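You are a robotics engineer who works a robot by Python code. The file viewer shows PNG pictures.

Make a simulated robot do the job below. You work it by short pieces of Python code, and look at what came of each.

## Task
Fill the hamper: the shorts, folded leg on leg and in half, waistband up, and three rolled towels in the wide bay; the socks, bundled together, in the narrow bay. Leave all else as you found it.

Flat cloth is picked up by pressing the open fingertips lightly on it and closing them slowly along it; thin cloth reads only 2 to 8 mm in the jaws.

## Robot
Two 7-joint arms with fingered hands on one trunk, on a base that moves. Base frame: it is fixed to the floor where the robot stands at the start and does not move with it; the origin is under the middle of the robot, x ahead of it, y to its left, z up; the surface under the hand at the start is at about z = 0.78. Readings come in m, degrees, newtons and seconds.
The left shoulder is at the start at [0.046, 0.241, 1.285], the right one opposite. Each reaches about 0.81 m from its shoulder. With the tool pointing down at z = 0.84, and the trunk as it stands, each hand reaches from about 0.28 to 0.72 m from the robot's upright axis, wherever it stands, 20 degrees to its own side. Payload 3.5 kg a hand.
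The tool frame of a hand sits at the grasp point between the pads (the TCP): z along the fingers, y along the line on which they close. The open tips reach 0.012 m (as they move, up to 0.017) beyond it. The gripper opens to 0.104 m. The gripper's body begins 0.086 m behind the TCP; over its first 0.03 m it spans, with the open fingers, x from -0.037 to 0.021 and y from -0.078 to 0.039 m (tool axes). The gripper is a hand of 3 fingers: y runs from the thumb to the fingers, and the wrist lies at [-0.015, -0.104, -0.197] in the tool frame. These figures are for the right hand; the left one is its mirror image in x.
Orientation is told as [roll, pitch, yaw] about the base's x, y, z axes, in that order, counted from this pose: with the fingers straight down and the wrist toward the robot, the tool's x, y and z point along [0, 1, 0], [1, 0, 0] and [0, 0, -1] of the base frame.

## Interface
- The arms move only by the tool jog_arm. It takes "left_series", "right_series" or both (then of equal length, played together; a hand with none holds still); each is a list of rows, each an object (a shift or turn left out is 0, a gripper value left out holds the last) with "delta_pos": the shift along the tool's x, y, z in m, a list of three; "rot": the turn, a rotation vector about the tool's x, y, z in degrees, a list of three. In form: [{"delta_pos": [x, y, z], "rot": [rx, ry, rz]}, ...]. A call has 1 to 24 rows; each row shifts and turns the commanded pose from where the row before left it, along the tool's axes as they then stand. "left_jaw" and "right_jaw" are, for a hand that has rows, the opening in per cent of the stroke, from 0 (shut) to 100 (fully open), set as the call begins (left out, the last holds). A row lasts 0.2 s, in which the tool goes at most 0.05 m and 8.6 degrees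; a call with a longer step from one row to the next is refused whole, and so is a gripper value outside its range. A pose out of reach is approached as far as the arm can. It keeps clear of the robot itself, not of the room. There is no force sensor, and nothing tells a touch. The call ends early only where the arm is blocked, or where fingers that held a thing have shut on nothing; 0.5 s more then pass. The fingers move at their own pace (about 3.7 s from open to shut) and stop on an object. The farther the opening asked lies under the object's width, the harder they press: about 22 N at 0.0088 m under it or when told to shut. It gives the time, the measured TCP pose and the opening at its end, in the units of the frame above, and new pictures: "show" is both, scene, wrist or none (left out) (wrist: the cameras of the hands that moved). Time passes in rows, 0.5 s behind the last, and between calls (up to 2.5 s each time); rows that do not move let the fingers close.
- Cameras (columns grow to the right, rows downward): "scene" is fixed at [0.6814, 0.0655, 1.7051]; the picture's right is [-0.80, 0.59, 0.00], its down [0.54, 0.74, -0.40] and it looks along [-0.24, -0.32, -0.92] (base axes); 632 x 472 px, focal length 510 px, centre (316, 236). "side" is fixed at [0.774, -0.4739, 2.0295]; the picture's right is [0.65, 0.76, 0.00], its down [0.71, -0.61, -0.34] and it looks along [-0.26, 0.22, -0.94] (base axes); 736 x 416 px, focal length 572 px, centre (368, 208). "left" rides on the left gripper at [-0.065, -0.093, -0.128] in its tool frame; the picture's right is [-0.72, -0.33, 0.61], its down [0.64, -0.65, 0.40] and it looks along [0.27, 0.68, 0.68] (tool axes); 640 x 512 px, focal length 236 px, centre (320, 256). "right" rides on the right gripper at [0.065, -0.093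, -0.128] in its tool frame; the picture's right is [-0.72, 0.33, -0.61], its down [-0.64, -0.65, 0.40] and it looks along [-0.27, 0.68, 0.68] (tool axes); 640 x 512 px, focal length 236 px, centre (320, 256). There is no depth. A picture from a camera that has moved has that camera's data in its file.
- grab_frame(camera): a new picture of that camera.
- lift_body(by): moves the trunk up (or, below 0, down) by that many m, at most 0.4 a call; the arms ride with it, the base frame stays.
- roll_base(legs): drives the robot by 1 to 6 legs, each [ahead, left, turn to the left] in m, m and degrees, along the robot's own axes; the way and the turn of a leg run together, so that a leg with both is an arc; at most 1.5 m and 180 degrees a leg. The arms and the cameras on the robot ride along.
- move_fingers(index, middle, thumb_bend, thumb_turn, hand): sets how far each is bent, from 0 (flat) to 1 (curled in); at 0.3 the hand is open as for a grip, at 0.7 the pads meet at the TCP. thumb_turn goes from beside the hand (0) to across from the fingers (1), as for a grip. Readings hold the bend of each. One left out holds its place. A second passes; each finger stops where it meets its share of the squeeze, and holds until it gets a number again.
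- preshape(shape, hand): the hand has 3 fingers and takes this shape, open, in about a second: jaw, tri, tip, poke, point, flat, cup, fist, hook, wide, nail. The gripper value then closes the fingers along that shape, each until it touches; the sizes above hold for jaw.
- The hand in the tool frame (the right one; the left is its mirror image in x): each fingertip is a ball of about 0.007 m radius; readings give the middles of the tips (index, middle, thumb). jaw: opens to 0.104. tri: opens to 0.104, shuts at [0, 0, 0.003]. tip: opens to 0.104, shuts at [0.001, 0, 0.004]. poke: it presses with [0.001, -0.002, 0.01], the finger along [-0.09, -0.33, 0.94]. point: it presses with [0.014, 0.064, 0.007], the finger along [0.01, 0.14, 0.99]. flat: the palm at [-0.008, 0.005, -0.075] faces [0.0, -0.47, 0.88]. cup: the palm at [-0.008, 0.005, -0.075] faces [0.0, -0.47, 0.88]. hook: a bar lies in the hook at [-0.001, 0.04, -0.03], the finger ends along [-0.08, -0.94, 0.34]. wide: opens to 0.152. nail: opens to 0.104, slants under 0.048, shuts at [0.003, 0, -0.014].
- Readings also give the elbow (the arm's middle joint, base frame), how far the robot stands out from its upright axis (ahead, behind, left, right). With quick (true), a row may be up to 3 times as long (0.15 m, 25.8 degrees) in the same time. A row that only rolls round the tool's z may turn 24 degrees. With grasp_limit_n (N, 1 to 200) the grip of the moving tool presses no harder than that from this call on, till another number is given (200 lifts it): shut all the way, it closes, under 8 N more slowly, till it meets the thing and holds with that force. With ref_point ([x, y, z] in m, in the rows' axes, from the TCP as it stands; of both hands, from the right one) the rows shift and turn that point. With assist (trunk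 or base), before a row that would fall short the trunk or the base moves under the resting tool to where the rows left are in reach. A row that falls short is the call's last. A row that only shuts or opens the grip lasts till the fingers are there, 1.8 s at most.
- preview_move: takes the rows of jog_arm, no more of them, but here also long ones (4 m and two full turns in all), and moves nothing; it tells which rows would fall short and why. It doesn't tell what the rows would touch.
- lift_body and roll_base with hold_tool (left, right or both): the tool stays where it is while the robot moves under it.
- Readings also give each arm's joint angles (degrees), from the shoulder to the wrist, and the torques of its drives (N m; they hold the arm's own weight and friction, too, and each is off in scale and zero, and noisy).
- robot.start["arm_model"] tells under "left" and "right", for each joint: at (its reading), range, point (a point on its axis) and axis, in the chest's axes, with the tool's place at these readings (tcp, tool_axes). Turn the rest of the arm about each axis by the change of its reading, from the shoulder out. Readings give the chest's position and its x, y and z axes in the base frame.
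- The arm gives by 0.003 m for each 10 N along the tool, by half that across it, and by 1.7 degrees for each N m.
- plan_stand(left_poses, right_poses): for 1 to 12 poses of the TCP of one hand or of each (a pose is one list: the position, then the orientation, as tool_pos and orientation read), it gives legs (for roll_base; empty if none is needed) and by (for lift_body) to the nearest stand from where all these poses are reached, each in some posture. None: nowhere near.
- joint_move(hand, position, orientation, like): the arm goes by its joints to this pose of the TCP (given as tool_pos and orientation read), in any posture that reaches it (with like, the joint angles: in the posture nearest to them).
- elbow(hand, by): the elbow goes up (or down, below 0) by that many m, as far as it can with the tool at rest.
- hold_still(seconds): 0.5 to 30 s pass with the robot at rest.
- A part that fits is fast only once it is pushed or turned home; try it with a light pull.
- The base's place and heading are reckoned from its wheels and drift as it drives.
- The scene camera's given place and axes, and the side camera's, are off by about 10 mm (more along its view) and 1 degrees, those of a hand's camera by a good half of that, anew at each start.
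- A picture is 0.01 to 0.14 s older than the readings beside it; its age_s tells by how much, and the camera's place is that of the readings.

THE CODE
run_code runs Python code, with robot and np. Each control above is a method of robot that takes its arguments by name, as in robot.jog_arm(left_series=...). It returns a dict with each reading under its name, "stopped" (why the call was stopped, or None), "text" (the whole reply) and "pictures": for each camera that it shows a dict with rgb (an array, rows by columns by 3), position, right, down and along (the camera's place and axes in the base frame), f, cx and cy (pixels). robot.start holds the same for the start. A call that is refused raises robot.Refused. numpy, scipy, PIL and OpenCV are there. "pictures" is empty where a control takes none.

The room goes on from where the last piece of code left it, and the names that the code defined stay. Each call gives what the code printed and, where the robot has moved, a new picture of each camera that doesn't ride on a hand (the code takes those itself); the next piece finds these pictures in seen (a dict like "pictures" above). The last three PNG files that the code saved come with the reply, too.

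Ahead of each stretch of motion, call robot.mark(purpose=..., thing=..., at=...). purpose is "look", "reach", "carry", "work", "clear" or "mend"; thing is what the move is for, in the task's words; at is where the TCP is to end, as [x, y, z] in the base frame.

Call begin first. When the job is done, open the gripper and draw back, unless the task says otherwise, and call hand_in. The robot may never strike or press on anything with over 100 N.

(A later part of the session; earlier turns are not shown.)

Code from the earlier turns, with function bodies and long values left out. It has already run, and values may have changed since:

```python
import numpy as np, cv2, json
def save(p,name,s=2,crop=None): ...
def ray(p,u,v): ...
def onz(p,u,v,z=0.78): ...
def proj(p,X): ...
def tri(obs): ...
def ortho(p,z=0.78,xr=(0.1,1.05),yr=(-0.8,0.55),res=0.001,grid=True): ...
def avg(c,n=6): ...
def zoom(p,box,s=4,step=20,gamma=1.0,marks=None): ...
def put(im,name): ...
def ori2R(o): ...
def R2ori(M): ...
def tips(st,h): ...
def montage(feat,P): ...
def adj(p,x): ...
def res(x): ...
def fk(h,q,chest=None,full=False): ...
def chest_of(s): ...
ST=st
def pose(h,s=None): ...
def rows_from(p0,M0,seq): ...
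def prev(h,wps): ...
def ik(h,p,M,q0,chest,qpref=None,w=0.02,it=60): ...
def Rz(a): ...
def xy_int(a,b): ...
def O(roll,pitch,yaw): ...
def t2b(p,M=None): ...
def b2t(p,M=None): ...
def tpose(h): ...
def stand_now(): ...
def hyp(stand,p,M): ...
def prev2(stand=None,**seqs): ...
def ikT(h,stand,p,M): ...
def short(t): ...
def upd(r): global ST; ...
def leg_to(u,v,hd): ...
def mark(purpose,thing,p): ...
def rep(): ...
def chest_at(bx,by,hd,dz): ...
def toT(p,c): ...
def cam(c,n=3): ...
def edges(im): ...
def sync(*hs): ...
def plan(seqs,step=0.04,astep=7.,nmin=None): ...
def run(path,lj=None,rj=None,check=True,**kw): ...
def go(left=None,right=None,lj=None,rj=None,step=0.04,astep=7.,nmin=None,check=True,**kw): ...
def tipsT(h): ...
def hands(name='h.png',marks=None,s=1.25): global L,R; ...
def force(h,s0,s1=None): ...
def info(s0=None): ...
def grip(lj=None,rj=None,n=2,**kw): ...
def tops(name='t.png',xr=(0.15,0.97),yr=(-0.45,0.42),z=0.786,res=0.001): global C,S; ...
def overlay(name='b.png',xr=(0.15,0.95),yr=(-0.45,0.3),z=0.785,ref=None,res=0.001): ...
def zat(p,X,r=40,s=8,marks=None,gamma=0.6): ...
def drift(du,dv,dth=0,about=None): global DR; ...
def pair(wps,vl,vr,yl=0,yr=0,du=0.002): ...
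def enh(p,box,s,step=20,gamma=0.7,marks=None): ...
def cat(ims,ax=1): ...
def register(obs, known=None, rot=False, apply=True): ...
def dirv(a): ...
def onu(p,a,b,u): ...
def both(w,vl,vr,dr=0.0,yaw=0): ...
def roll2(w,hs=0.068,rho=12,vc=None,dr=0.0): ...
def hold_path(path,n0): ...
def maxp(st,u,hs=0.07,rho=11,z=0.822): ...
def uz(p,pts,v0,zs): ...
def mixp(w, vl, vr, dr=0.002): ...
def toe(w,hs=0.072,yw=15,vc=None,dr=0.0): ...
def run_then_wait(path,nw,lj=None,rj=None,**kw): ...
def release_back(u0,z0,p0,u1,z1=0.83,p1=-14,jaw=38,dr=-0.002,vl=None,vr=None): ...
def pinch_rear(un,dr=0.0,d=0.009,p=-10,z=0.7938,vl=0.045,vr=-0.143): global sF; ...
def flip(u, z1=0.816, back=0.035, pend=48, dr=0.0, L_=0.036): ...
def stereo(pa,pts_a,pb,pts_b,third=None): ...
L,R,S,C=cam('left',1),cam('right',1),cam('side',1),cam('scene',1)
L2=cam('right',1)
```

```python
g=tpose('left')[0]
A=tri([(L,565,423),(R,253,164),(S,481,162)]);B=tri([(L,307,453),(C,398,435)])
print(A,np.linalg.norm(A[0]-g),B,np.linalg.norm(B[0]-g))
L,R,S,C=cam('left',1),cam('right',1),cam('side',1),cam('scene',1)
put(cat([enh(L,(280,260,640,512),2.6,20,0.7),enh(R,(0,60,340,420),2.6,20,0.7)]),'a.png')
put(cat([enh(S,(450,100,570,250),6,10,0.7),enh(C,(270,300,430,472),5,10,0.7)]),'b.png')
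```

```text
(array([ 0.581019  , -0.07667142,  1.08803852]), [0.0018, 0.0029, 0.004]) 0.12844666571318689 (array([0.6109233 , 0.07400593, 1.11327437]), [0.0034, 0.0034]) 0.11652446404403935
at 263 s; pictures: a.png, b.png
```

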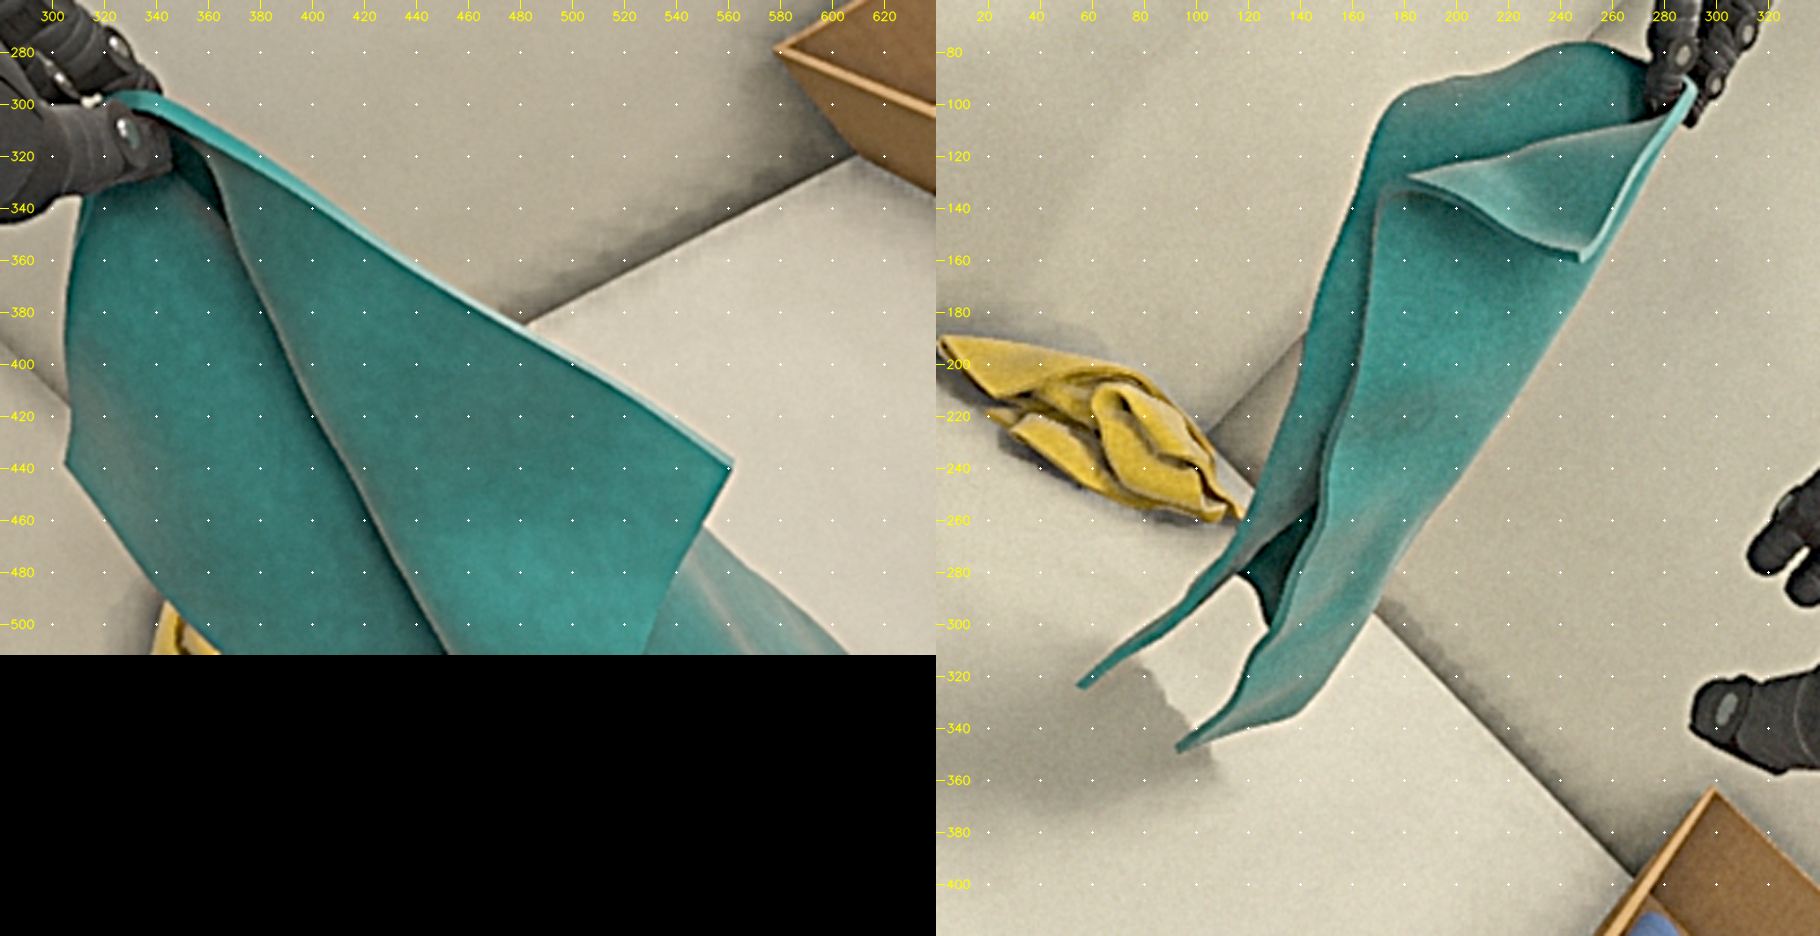

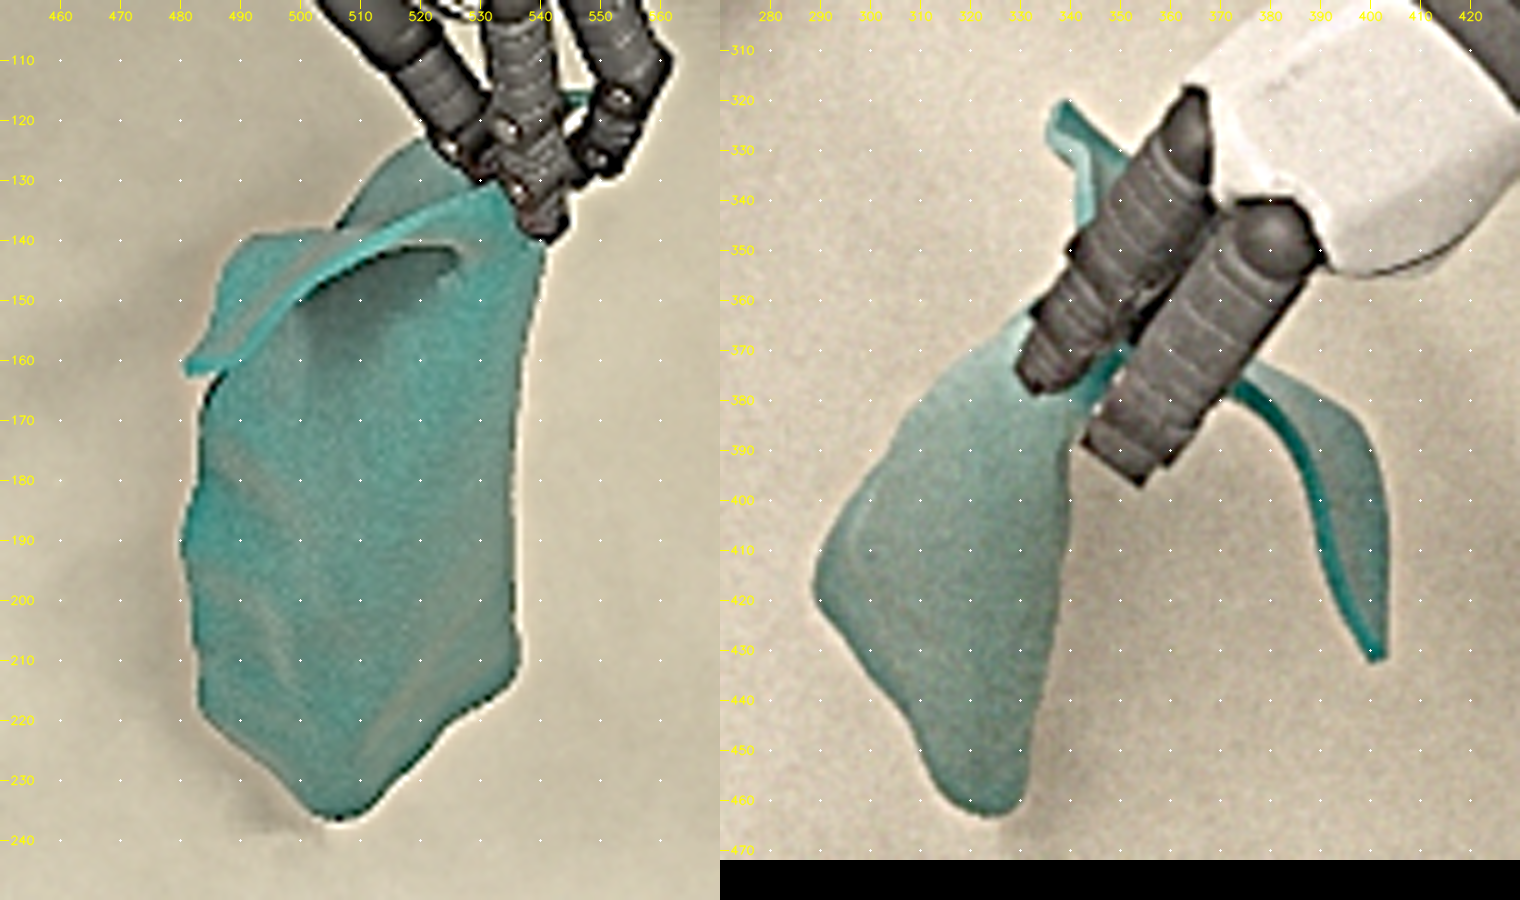

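```python
A=tri([(L,562,438),(R,248,159.5),(S,481,162)]);F=tri([(R,181,128),(S,490,140)]);print(A,F)
print(stereo(L,[(400,336),(450,367),(500,397),(540,421)],R,[(288,100),(275,120),(262,142),(248,159.5)],S))
print(stereo(R,[(235,155),(215,141),(200,133),(183,129)],S,[(481,162),(485,152),(487,143),(491,139.5)],L))
print(tri([(R,54,323),(S,484,218)]),tri([(R,92,348),(S,503,236)]))
```

```text
(array([ 0.57865037, -0.0727158 ,  1.08587365]), [0.0004, 0.0006, 0.0009]) (array([ 0.55660491, -0.01634399,  1.06522502]), [0.0001, 0.0001])
(400, 336) [ 0.6065 -0.0416  1.1529] [0.0, 0.0] [512.8 145.1]
(450, 367) [ 0.6001 -0.0523  1.1254] [0.0, 0.0] [502.1 153.6]
(500, 397) [ 0.5901 -0.0631  1.1059] [0.0, 0.0] [491.4 158.5]
(540, 421) [ 0.5814 -0.0706  1.0949] [0.0, 0.0] [483.6 160.6]
len 0.071
[[ 0.60651072 -0.04157214  1.15293412]
 [ 0.60010238 -0.05234512  1.12539252]
 [ 0.5900674  -0.06309987  1.10587942]
 [ 0.58138068 -0.07061094  1.09488159]]
(235, 155) [ 0.5748 -0.0626  1.0803] [0.0, 0.0] [552.4 463.1]
(215, 141) [ 0.5663 -0.0435  1.0772] [0.0, 0.0] [527.9 503.9]
(200, 133) [ 0.5599 -0.0319  1.0732] [0.0, 0.0] [517.4 536.5]
(183, 129) [ 0.557  -0.0185  1.0656] [0.0, 0.0] [502.7 564.3]
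len 0.051
[[ 0.5747675  -0.06263693  1.08027392]
 [ 0.56631694 -0.0435478   1.07722461]
 [ 0.55993092 -0.0319019   1.07315444]
 [ 0.55702692 -0.01845757  1.0656478 ]]
(array([ 0.6203855 , -0.02346174,  0.81471443]), [0.0177, 0.0177]) (array([ 0.6825405 , -0.01990553,  0.77371071]), [0.0057, 0.0057])
at 263 s; pictures: none, as the robot has not moved
```

```python
def frame(z,y):
    z=np.array(z,float);z/=np.linalg.norm(z);y=np.array(y,float);y-=z*(y@z);y/=np.linalg.norm(y);return np.c_[np.cross(y,z),y,z]
MA=frame([-0.22,0.86,-0.45],[0.88,0.1,-0.45]);print(R2ori(MA))
gA=np.array([0.579,-0.073,1.086])+0.023*np.array([0.43,0.43,0.79])+0.015*np.array([-0.39,0.88,-0.27]);print(gA)
pre=gA-0.055*MA[:,2]
print(prev2(None,right=[(pre,MA),(gA,MA)]))
mark('reach','teal towel',gA)
go(right=[(pre,MA)],rj=32,astep=8);rep()
L,R,S,C=cam('left',1),cam('right',1),cam('side',1),cam('scene',1)
tg=[t+0.055*MA[:,2] for t in tipsT('right')]
put(cat([enh(L,(320,260,640,512),2.8,20,0.7,tg),enh(R,(220,160,480,420),3.2,20,0.7,tg)]),'a.png')
put(cat([enh(S,(420,100,570,250),5,10,0.7,tg),enh(C,(250,270,430,450),4.2,10,0.7,tg)]),'b.png')
```

```text
[60.25788477 24.29764234  1.11917312]
[ 0.58304 -0.04991  1.10012]
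every row is in reach
right fingertips at the last pose, as now bent (base frame): [[0.606, -0.017, 1.093], [0.602, -0.026, 1.079], [0.558, -0.025, 1.11]]
right err mm [-0.2 -0.1  0.3] ang 0.2 gap 0.0322 at [ 0.595  -0.0975  1.1253]
left [ 0.6257 -0.0125  1.1896] [  0.1 -39.8   1.5] gap 0.0 q [106.8, 25.7, -68.5, 93.6, 33.8, -67.1, 57.1] elbow [0.25 0.19 1.16]
right [ 0.595  -0.0975  1.1253] [60.4 24.3  1.3] gap 0.0322 q [101.1, 30.6, -65.9, 86.4, 81.3, -61.6, 101.9] elbow [ 0.42 -0.51  1.13]
stand [-0.022 -0.233 14.055 -0.158] t 266.7
at 267 s; pictures: scene, side, a.png, b.png
```

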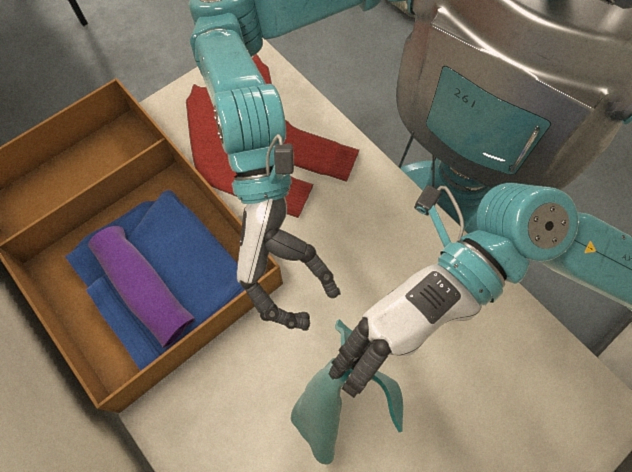

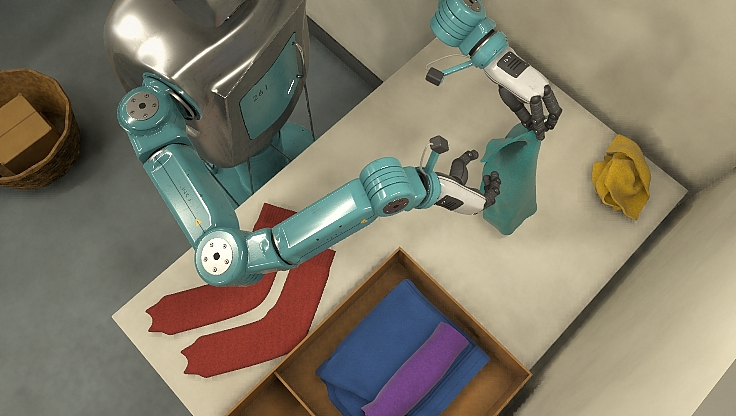

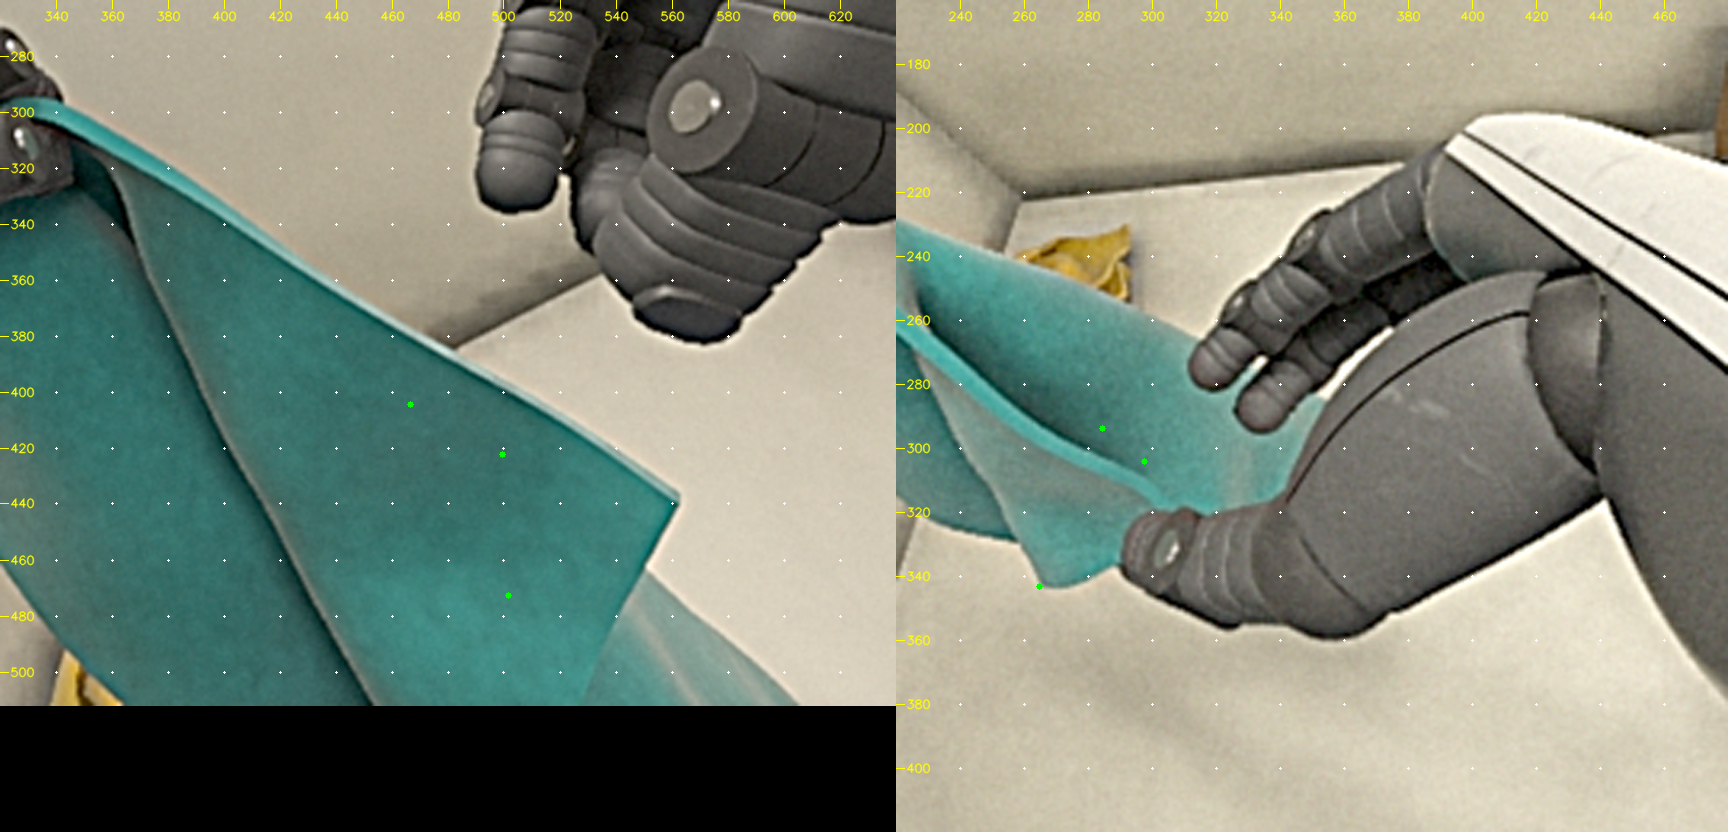

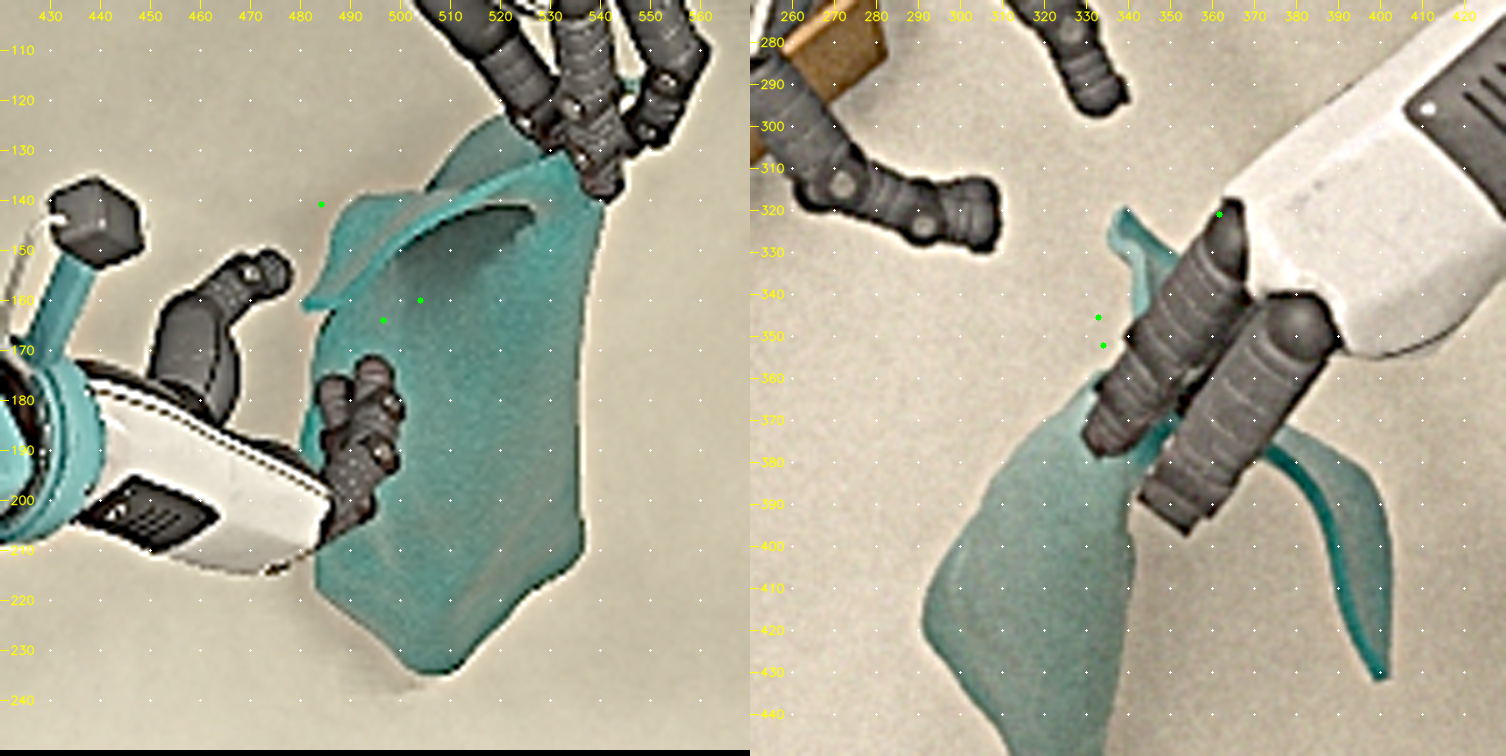

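```python
go(right=[(gA,MA)],step=0.016)
grip(rj=0,n=1);info()
L,R,S,C=cam('left',1),cam('right',1),cam('side',1),cam('scene',1)
put(cat([enh(L,(280,260,640,512),2.6,20,0.7),enh(R,(160,140,440,400),3,20,0.7)]),'a.png')
put(cat([enh(S,(420,100,570,250),5,10,0.7),enh(C,(250,270,430,450),4.2,10,0.7)]),'b.png')
```

```text
right err mm [-1.   1.  -0.1] ang 0.2 gap 0.0322 at [ 0.582  -0.0489  1.1   ]
gaps 0.0 0.0 dt 2.0 z 1.1896 1.1002
left tips [[-0.0067, 0.0059, 0.0051], [0.0123, 0.0011, 0.0026], [-0.0013, -0.0079, 0.0035]] bend [0.68, 0.72, 0.7, 1.0] tipz [1.1824 1.1813 1.1749] F 
right tips [[0.0071, 0.0027, 0.0043], [-0.0121, 0.0033, 0.0038], [-0.0002, -0.0109, 0.004]] bend [0.7, 0.71, 0.69, 1.0] tipz [1.0958 1.0805 1.0957] F
at 270 s; pictures: scene, side, a.png, b.png
```

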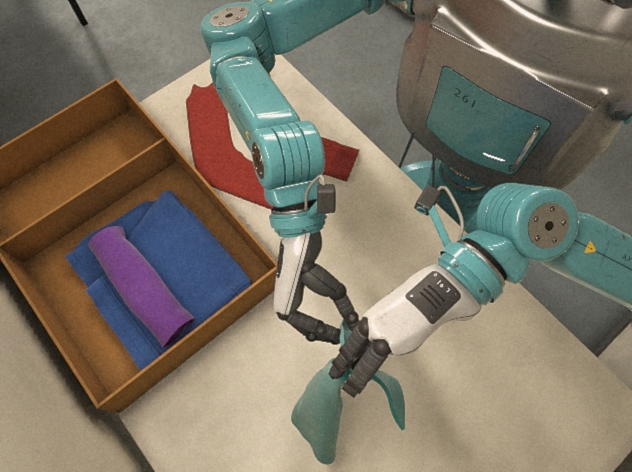

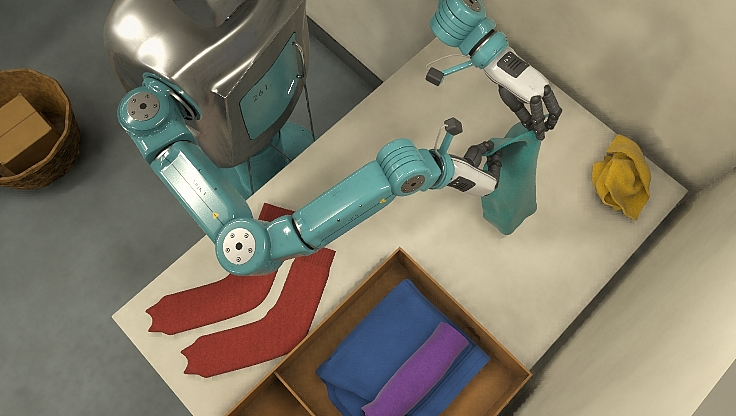

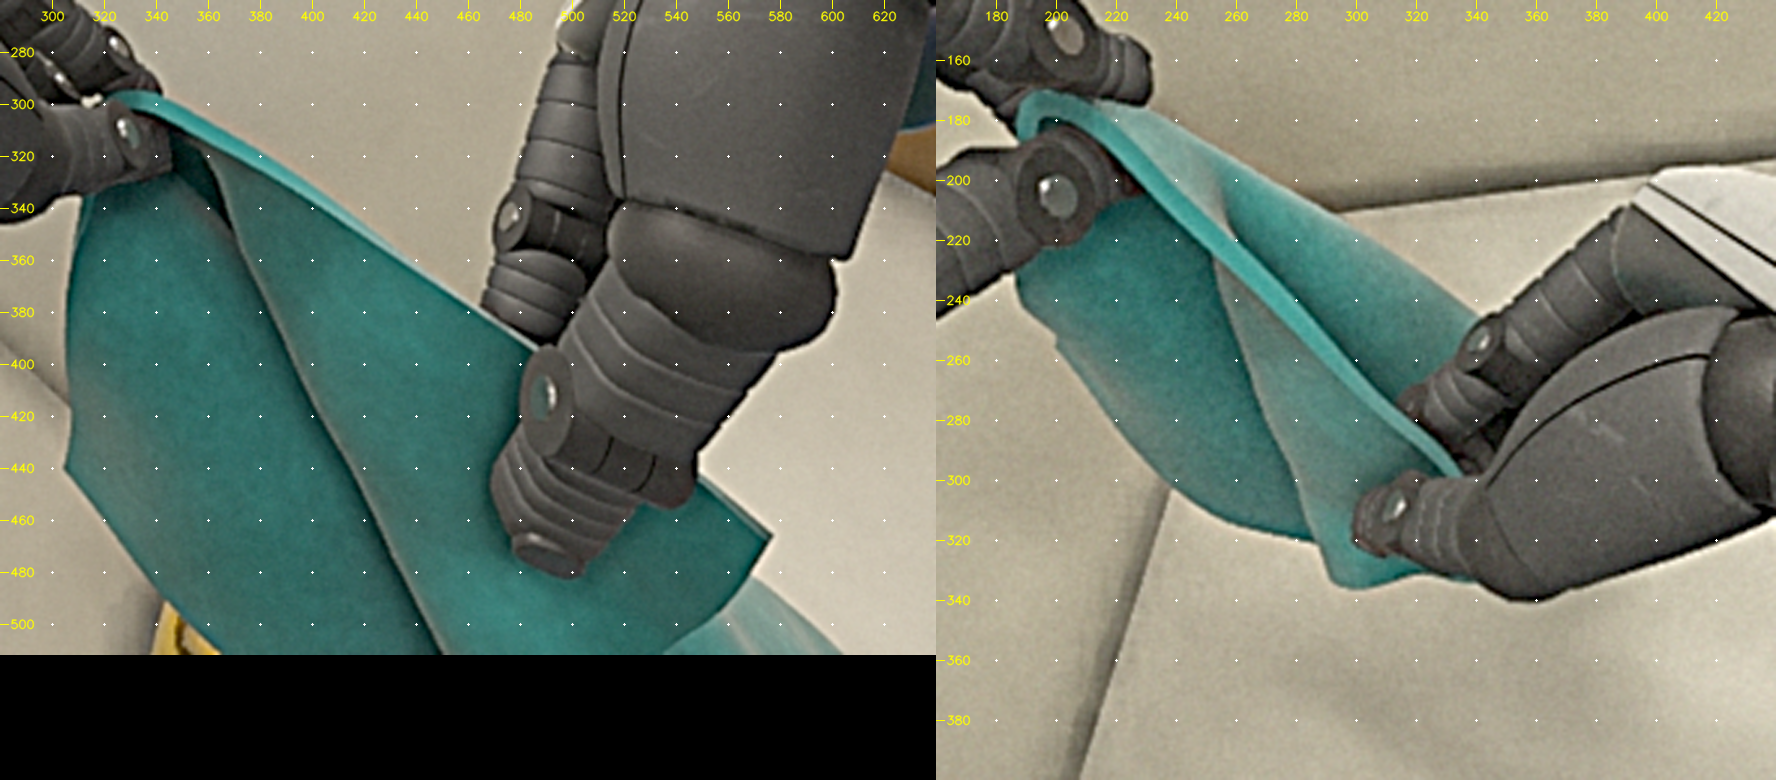

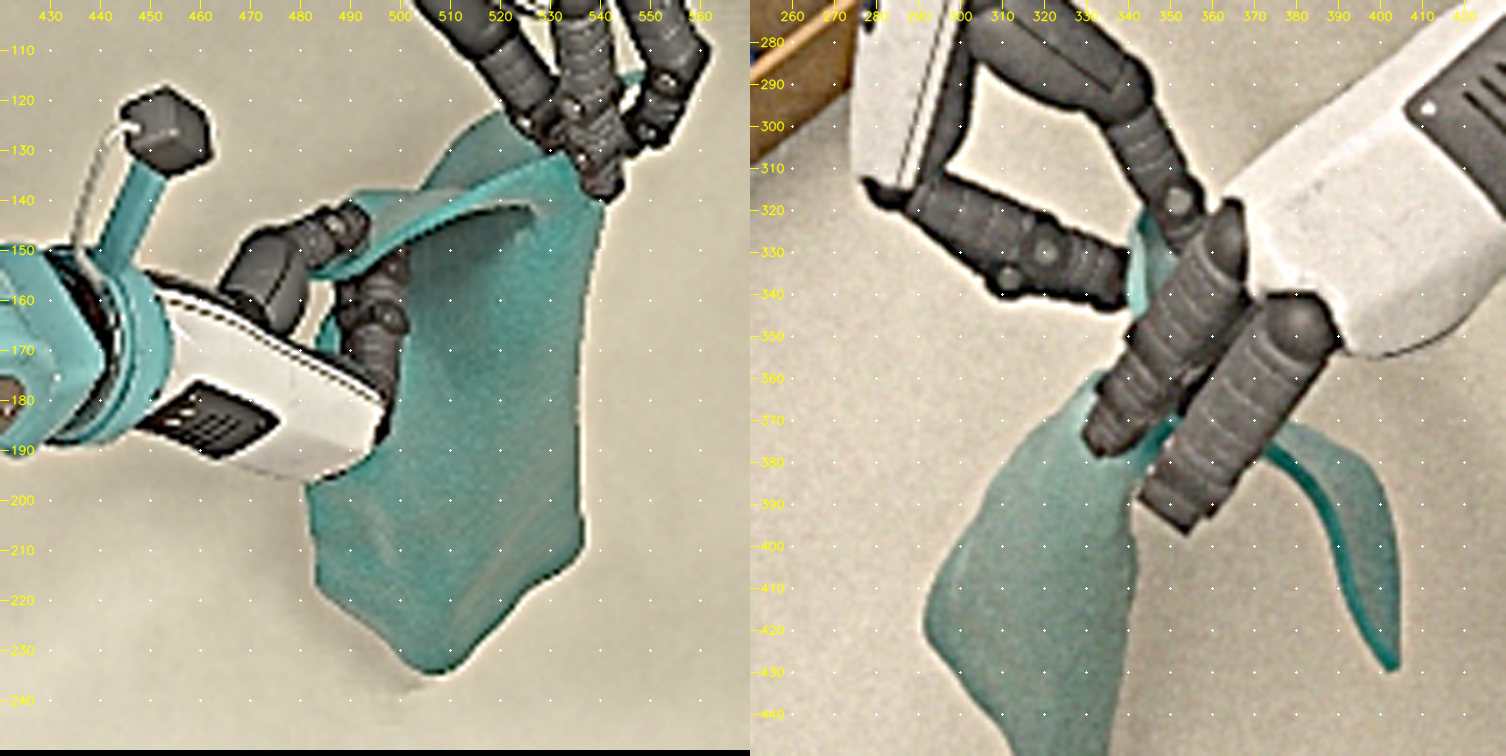

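```python
mark('work','teal towel',[0.635,0.047,1.165])
go(left=[([0.63,-0.025,1.18],O(0,-38,0)),([0.635,-0.042,1.165],O(0,-35,0))],right=[([0.605,-0.105,1.12],O(50,-5,0)),([0.635,-0.147,1.165],O(32,-32,0))],step=0.02,astep=8)
L,R=cam('left',1),cam('right',1)
put(cat([enh(L,(240,20,640,440),2,20,0.7),enh(R,(0,20,420,440),2,20,0.7)]),'a.png')
sF=ST
go(left=[([0.635,-0.02,1.165],O(0,-35,0))],step=0.006,lj=0,grasp_limit_n=2.5);info(sF)
L,R=cam('left',1),cam('right',1)
put(cat([enh(L,(240,20,640,440),2,20,0.7),enh(R,(0,20,420,440),2,20,0.7)]),'b.png')
```

```text
left err mm [-0.5  1.   0.1] ang 0.2 gap 0.0 at [ 0.6345 -0.041   1.1651]
right err mm [-0.4  1.4  0.2] ang 0.2 gap 0.0 at [ 0.6346 -0.1456  1.1652]
left err mm [-1.6 -3.6  1.5] ang 0.6 gap 0.0 at [ 0.6334 -0.0236  1.1665]
left tips [[-0.0067, 0.0038, 0.0046], [0.0111, 0.0026, 0.0047], [-0.0025, -0.0098, 0.0049]] bend [0.67, 0.71, 0.7, 1.0] tipz [1.158  1.1571 1.1499] F [ 1.5 -7.1  0.3]
right tips [[0.0071, 0.0027, 0.0043], [-0.0121, 0.0033, 0.0038], [0.0011, -0.0098, 0.0031]] bend [0.7, 0.71, 0.69, 1.0] tipz [1.1586 1.1507 1.1502] F [-1.   6.5 -0.8]
at 276 s; pictures: scene, side, a.png, b.png
```

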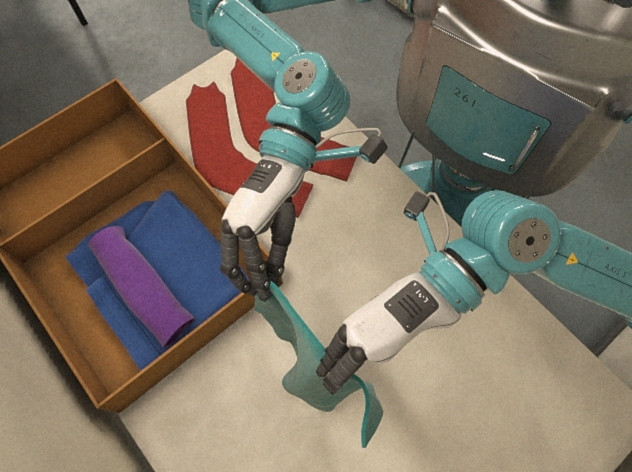

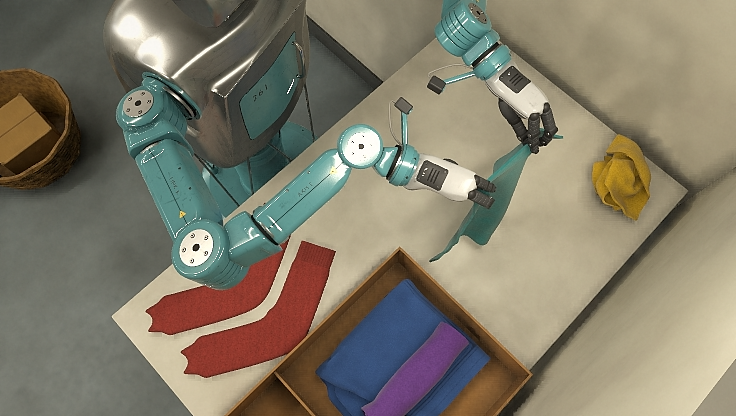

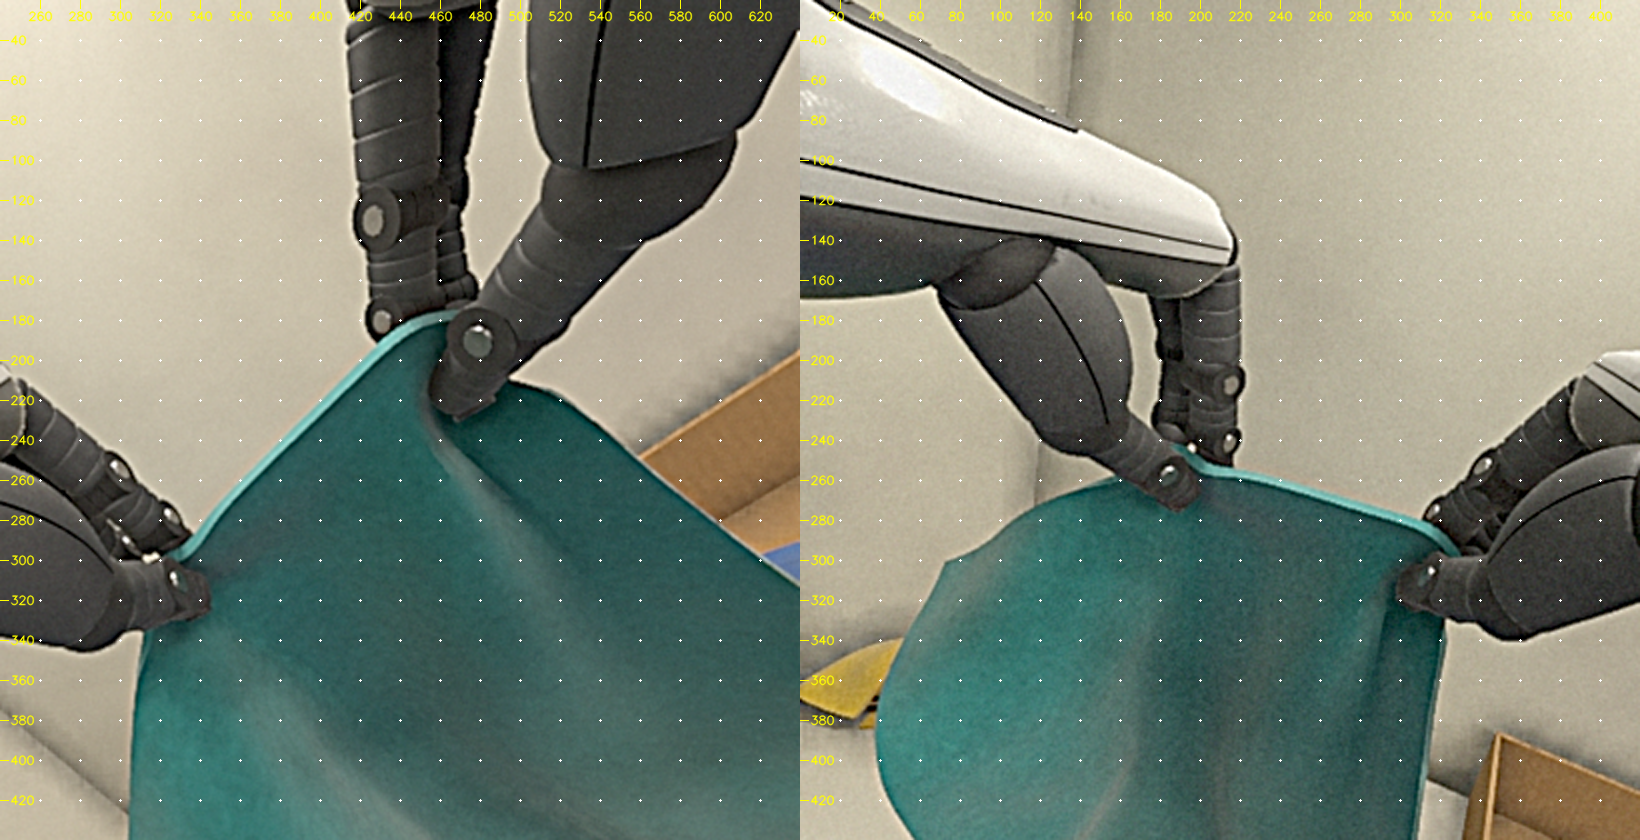

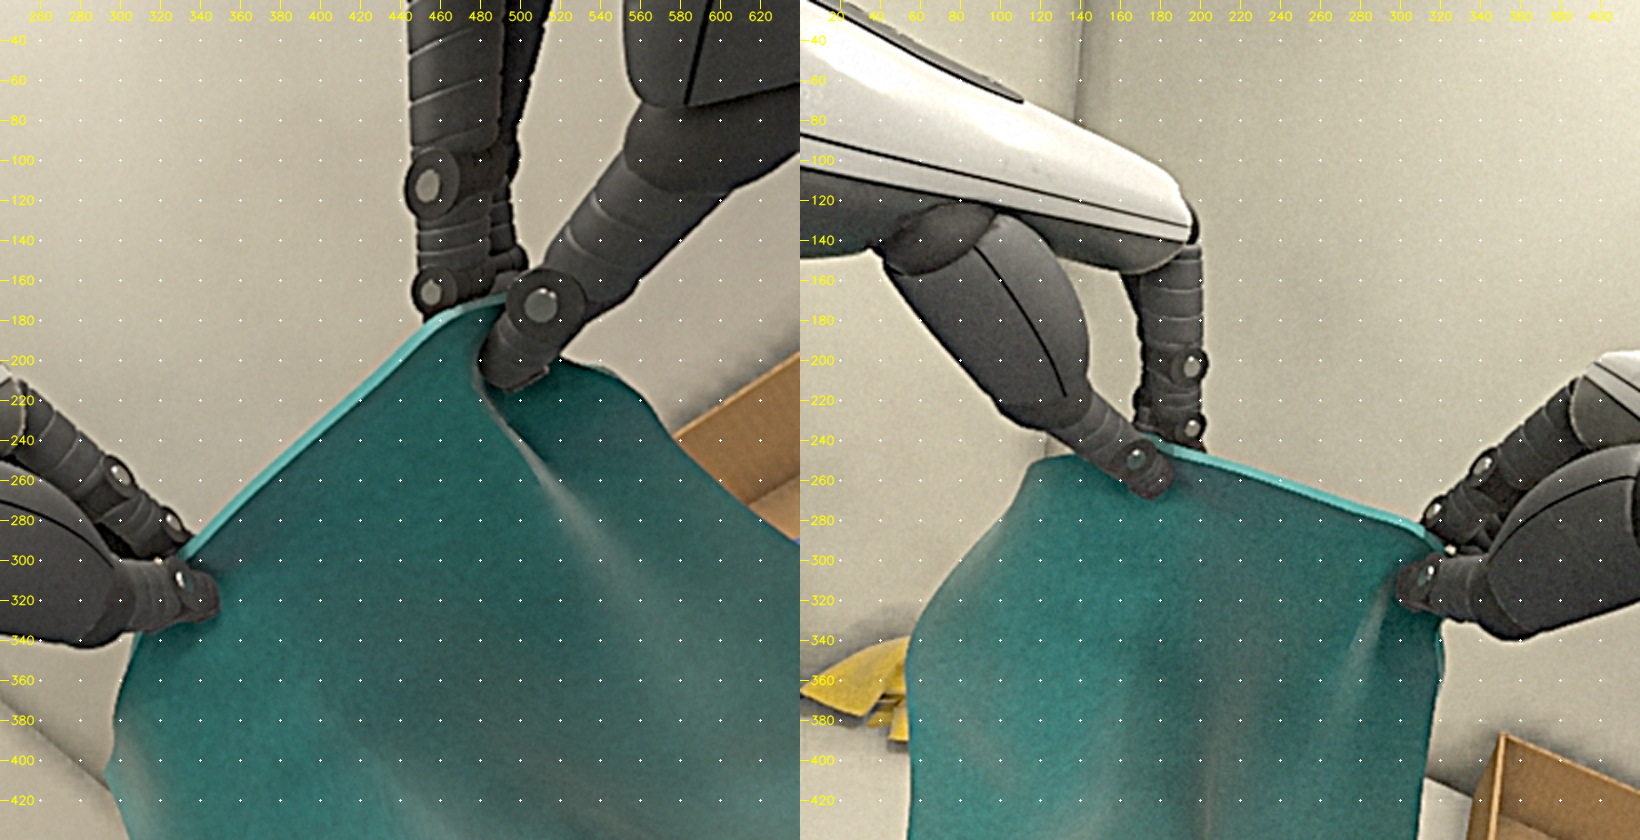

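```python
L,R,S,C=cam('left',1),cam('right',1),cam('side',1),cam('scene',1)
put(cat([enh(L,(240,240,440,512),3,20,0.7),enh(R,(0,180,260,440),3,20,0.7)]),'a.png')
put(cat([enh(S,(470,100,580,220),6,10,0.7),enh(C,(290,340,410,460),6,10,0.7)]),'b.png')
```

```text
at 279 s; pictures: a.png, b.png
```

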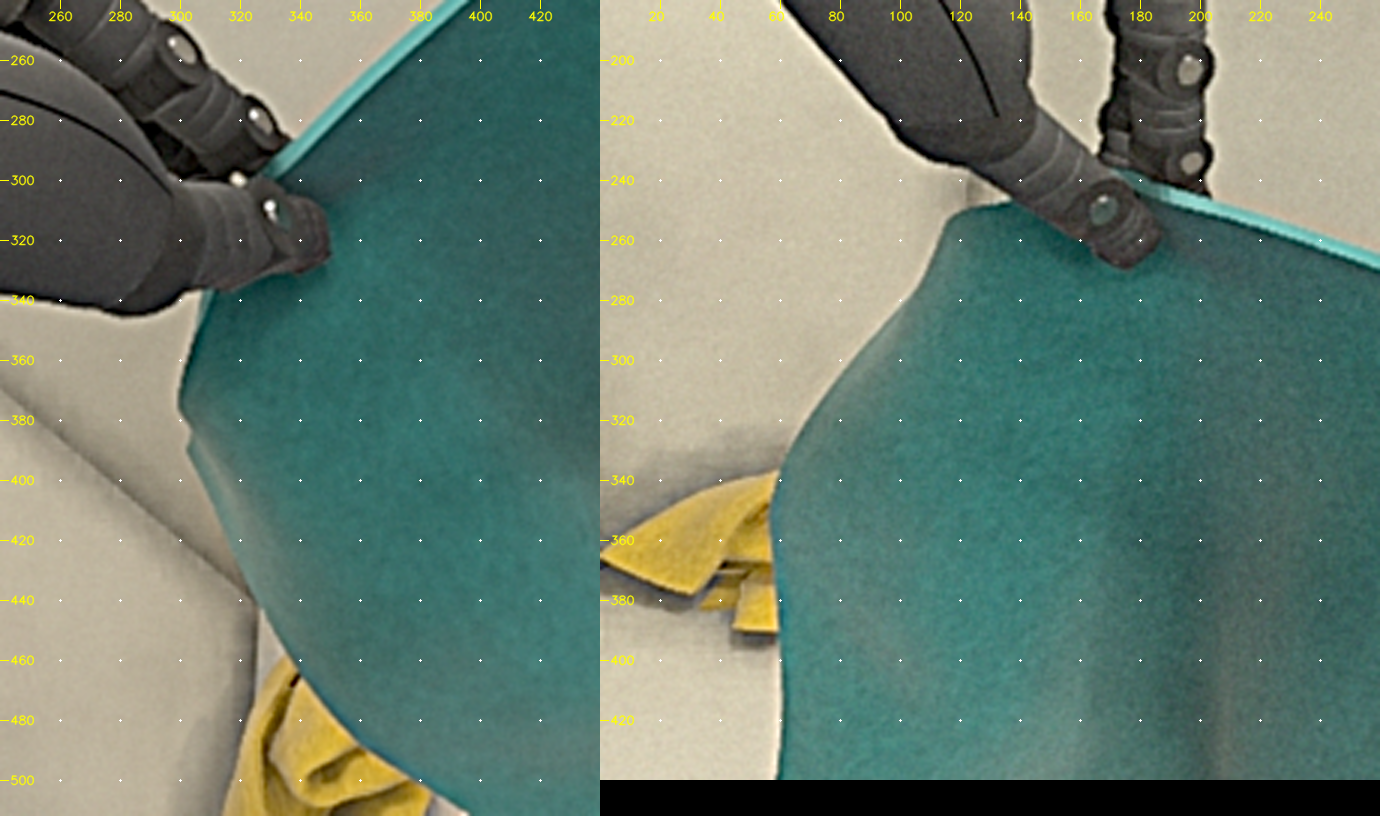

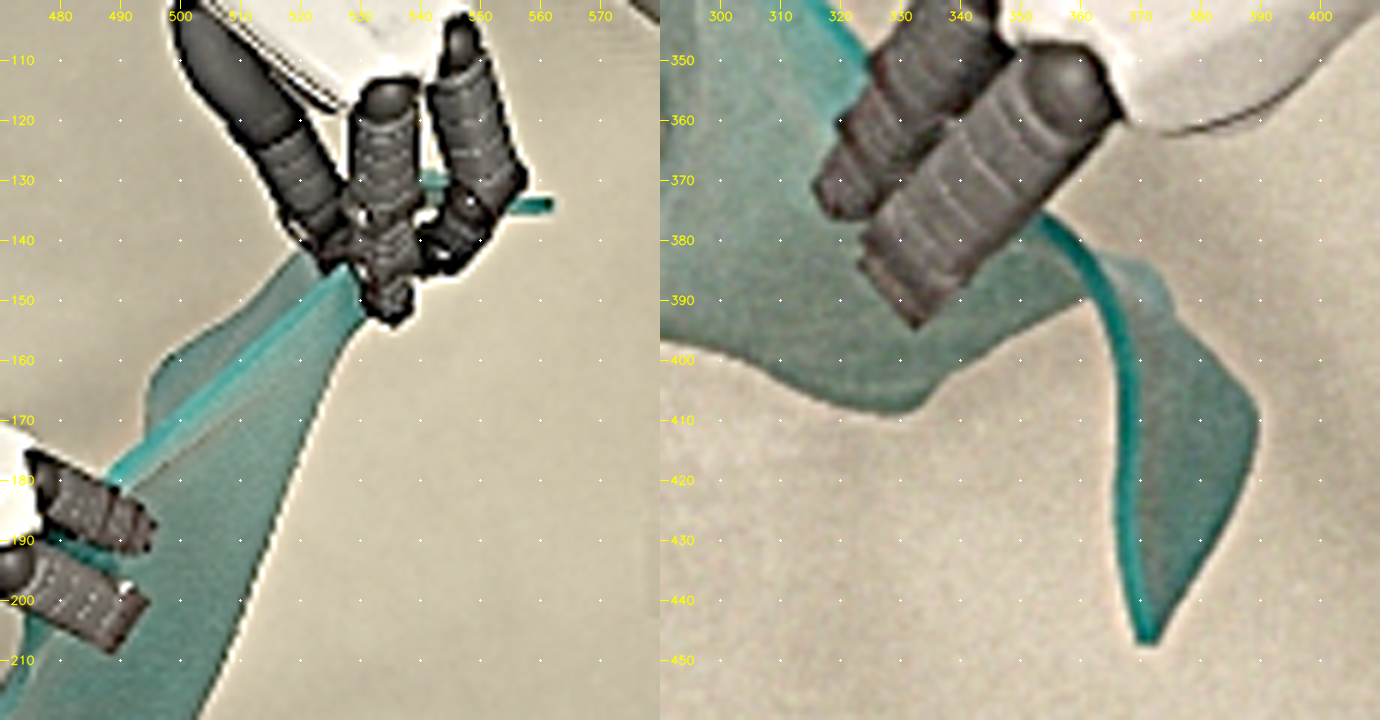

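```python
B=tri([(L,302,390),(S,562,134),(C,371,447.5)]);print(B,np.linalg.norm(B[0]-tpose('left')[0]))
print(ST['left_joint torques'],sF['left_joint torques'])
```

```text
(array([0.64695348, 0.05952238, 1.11400571]), [0.0031, 0.0005, 0.0036]) 0.09927554657103548
[11.86, 5.04, 4.25, -2.24, -1.41, -1.18, -0.28] [12.01, 1.11, 4.56, -0.19, -0.54, 0.24, 0.02]
at 279 s; pictures: none, as the robot has not moved
```

```python
go(left=[([0.635,0.018,1.165],O(0,-35,0))],step=0.008,lj=0,grasp_limit_n=2.0);info(sF)
L,R,S,C=cam('left',1),cam('right',1),cam('side',1),cam('scene',1)
put(cat([enh(L,(240,20,640,440),2,20,0.7),enh(R,(0,20,420,440),2,20,0.7)]),'a.png')
put(cat([enh(S,(470,90,590,210),6,10,0.7),enh(C,(300,350,420,470),6,10,0.7)]),'b.png')
```

```text
left err mm [-1.5 -3.3  1.7] ang 0.6 gap 0.0 at [0.6335 0.0147 1.1667]
left tips [[-0.0079, 0.0063, 0.0054], [0.0098, 0.0007, 0.0035], [-0.0037, -0.0089, 0.0046]] bend [0.66, 0.72, 0.7, 1.0] tipz [1.1589 1.1572 1.1508] F [ 1.2 -6.1  0.1]
right tips [[0.0069, 0.004, 0.0036], [-0.0118, 0.003, 0.0045], [0.0016, -0.0109, 0.0041]] bend [0.69, 0.71, 0.69, 1.0] tipz [1.16   1.1505 1.1494] F [-0.   6.5 -0.7]
at 281 s; pictures: scene, side, a.png, b.png
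```

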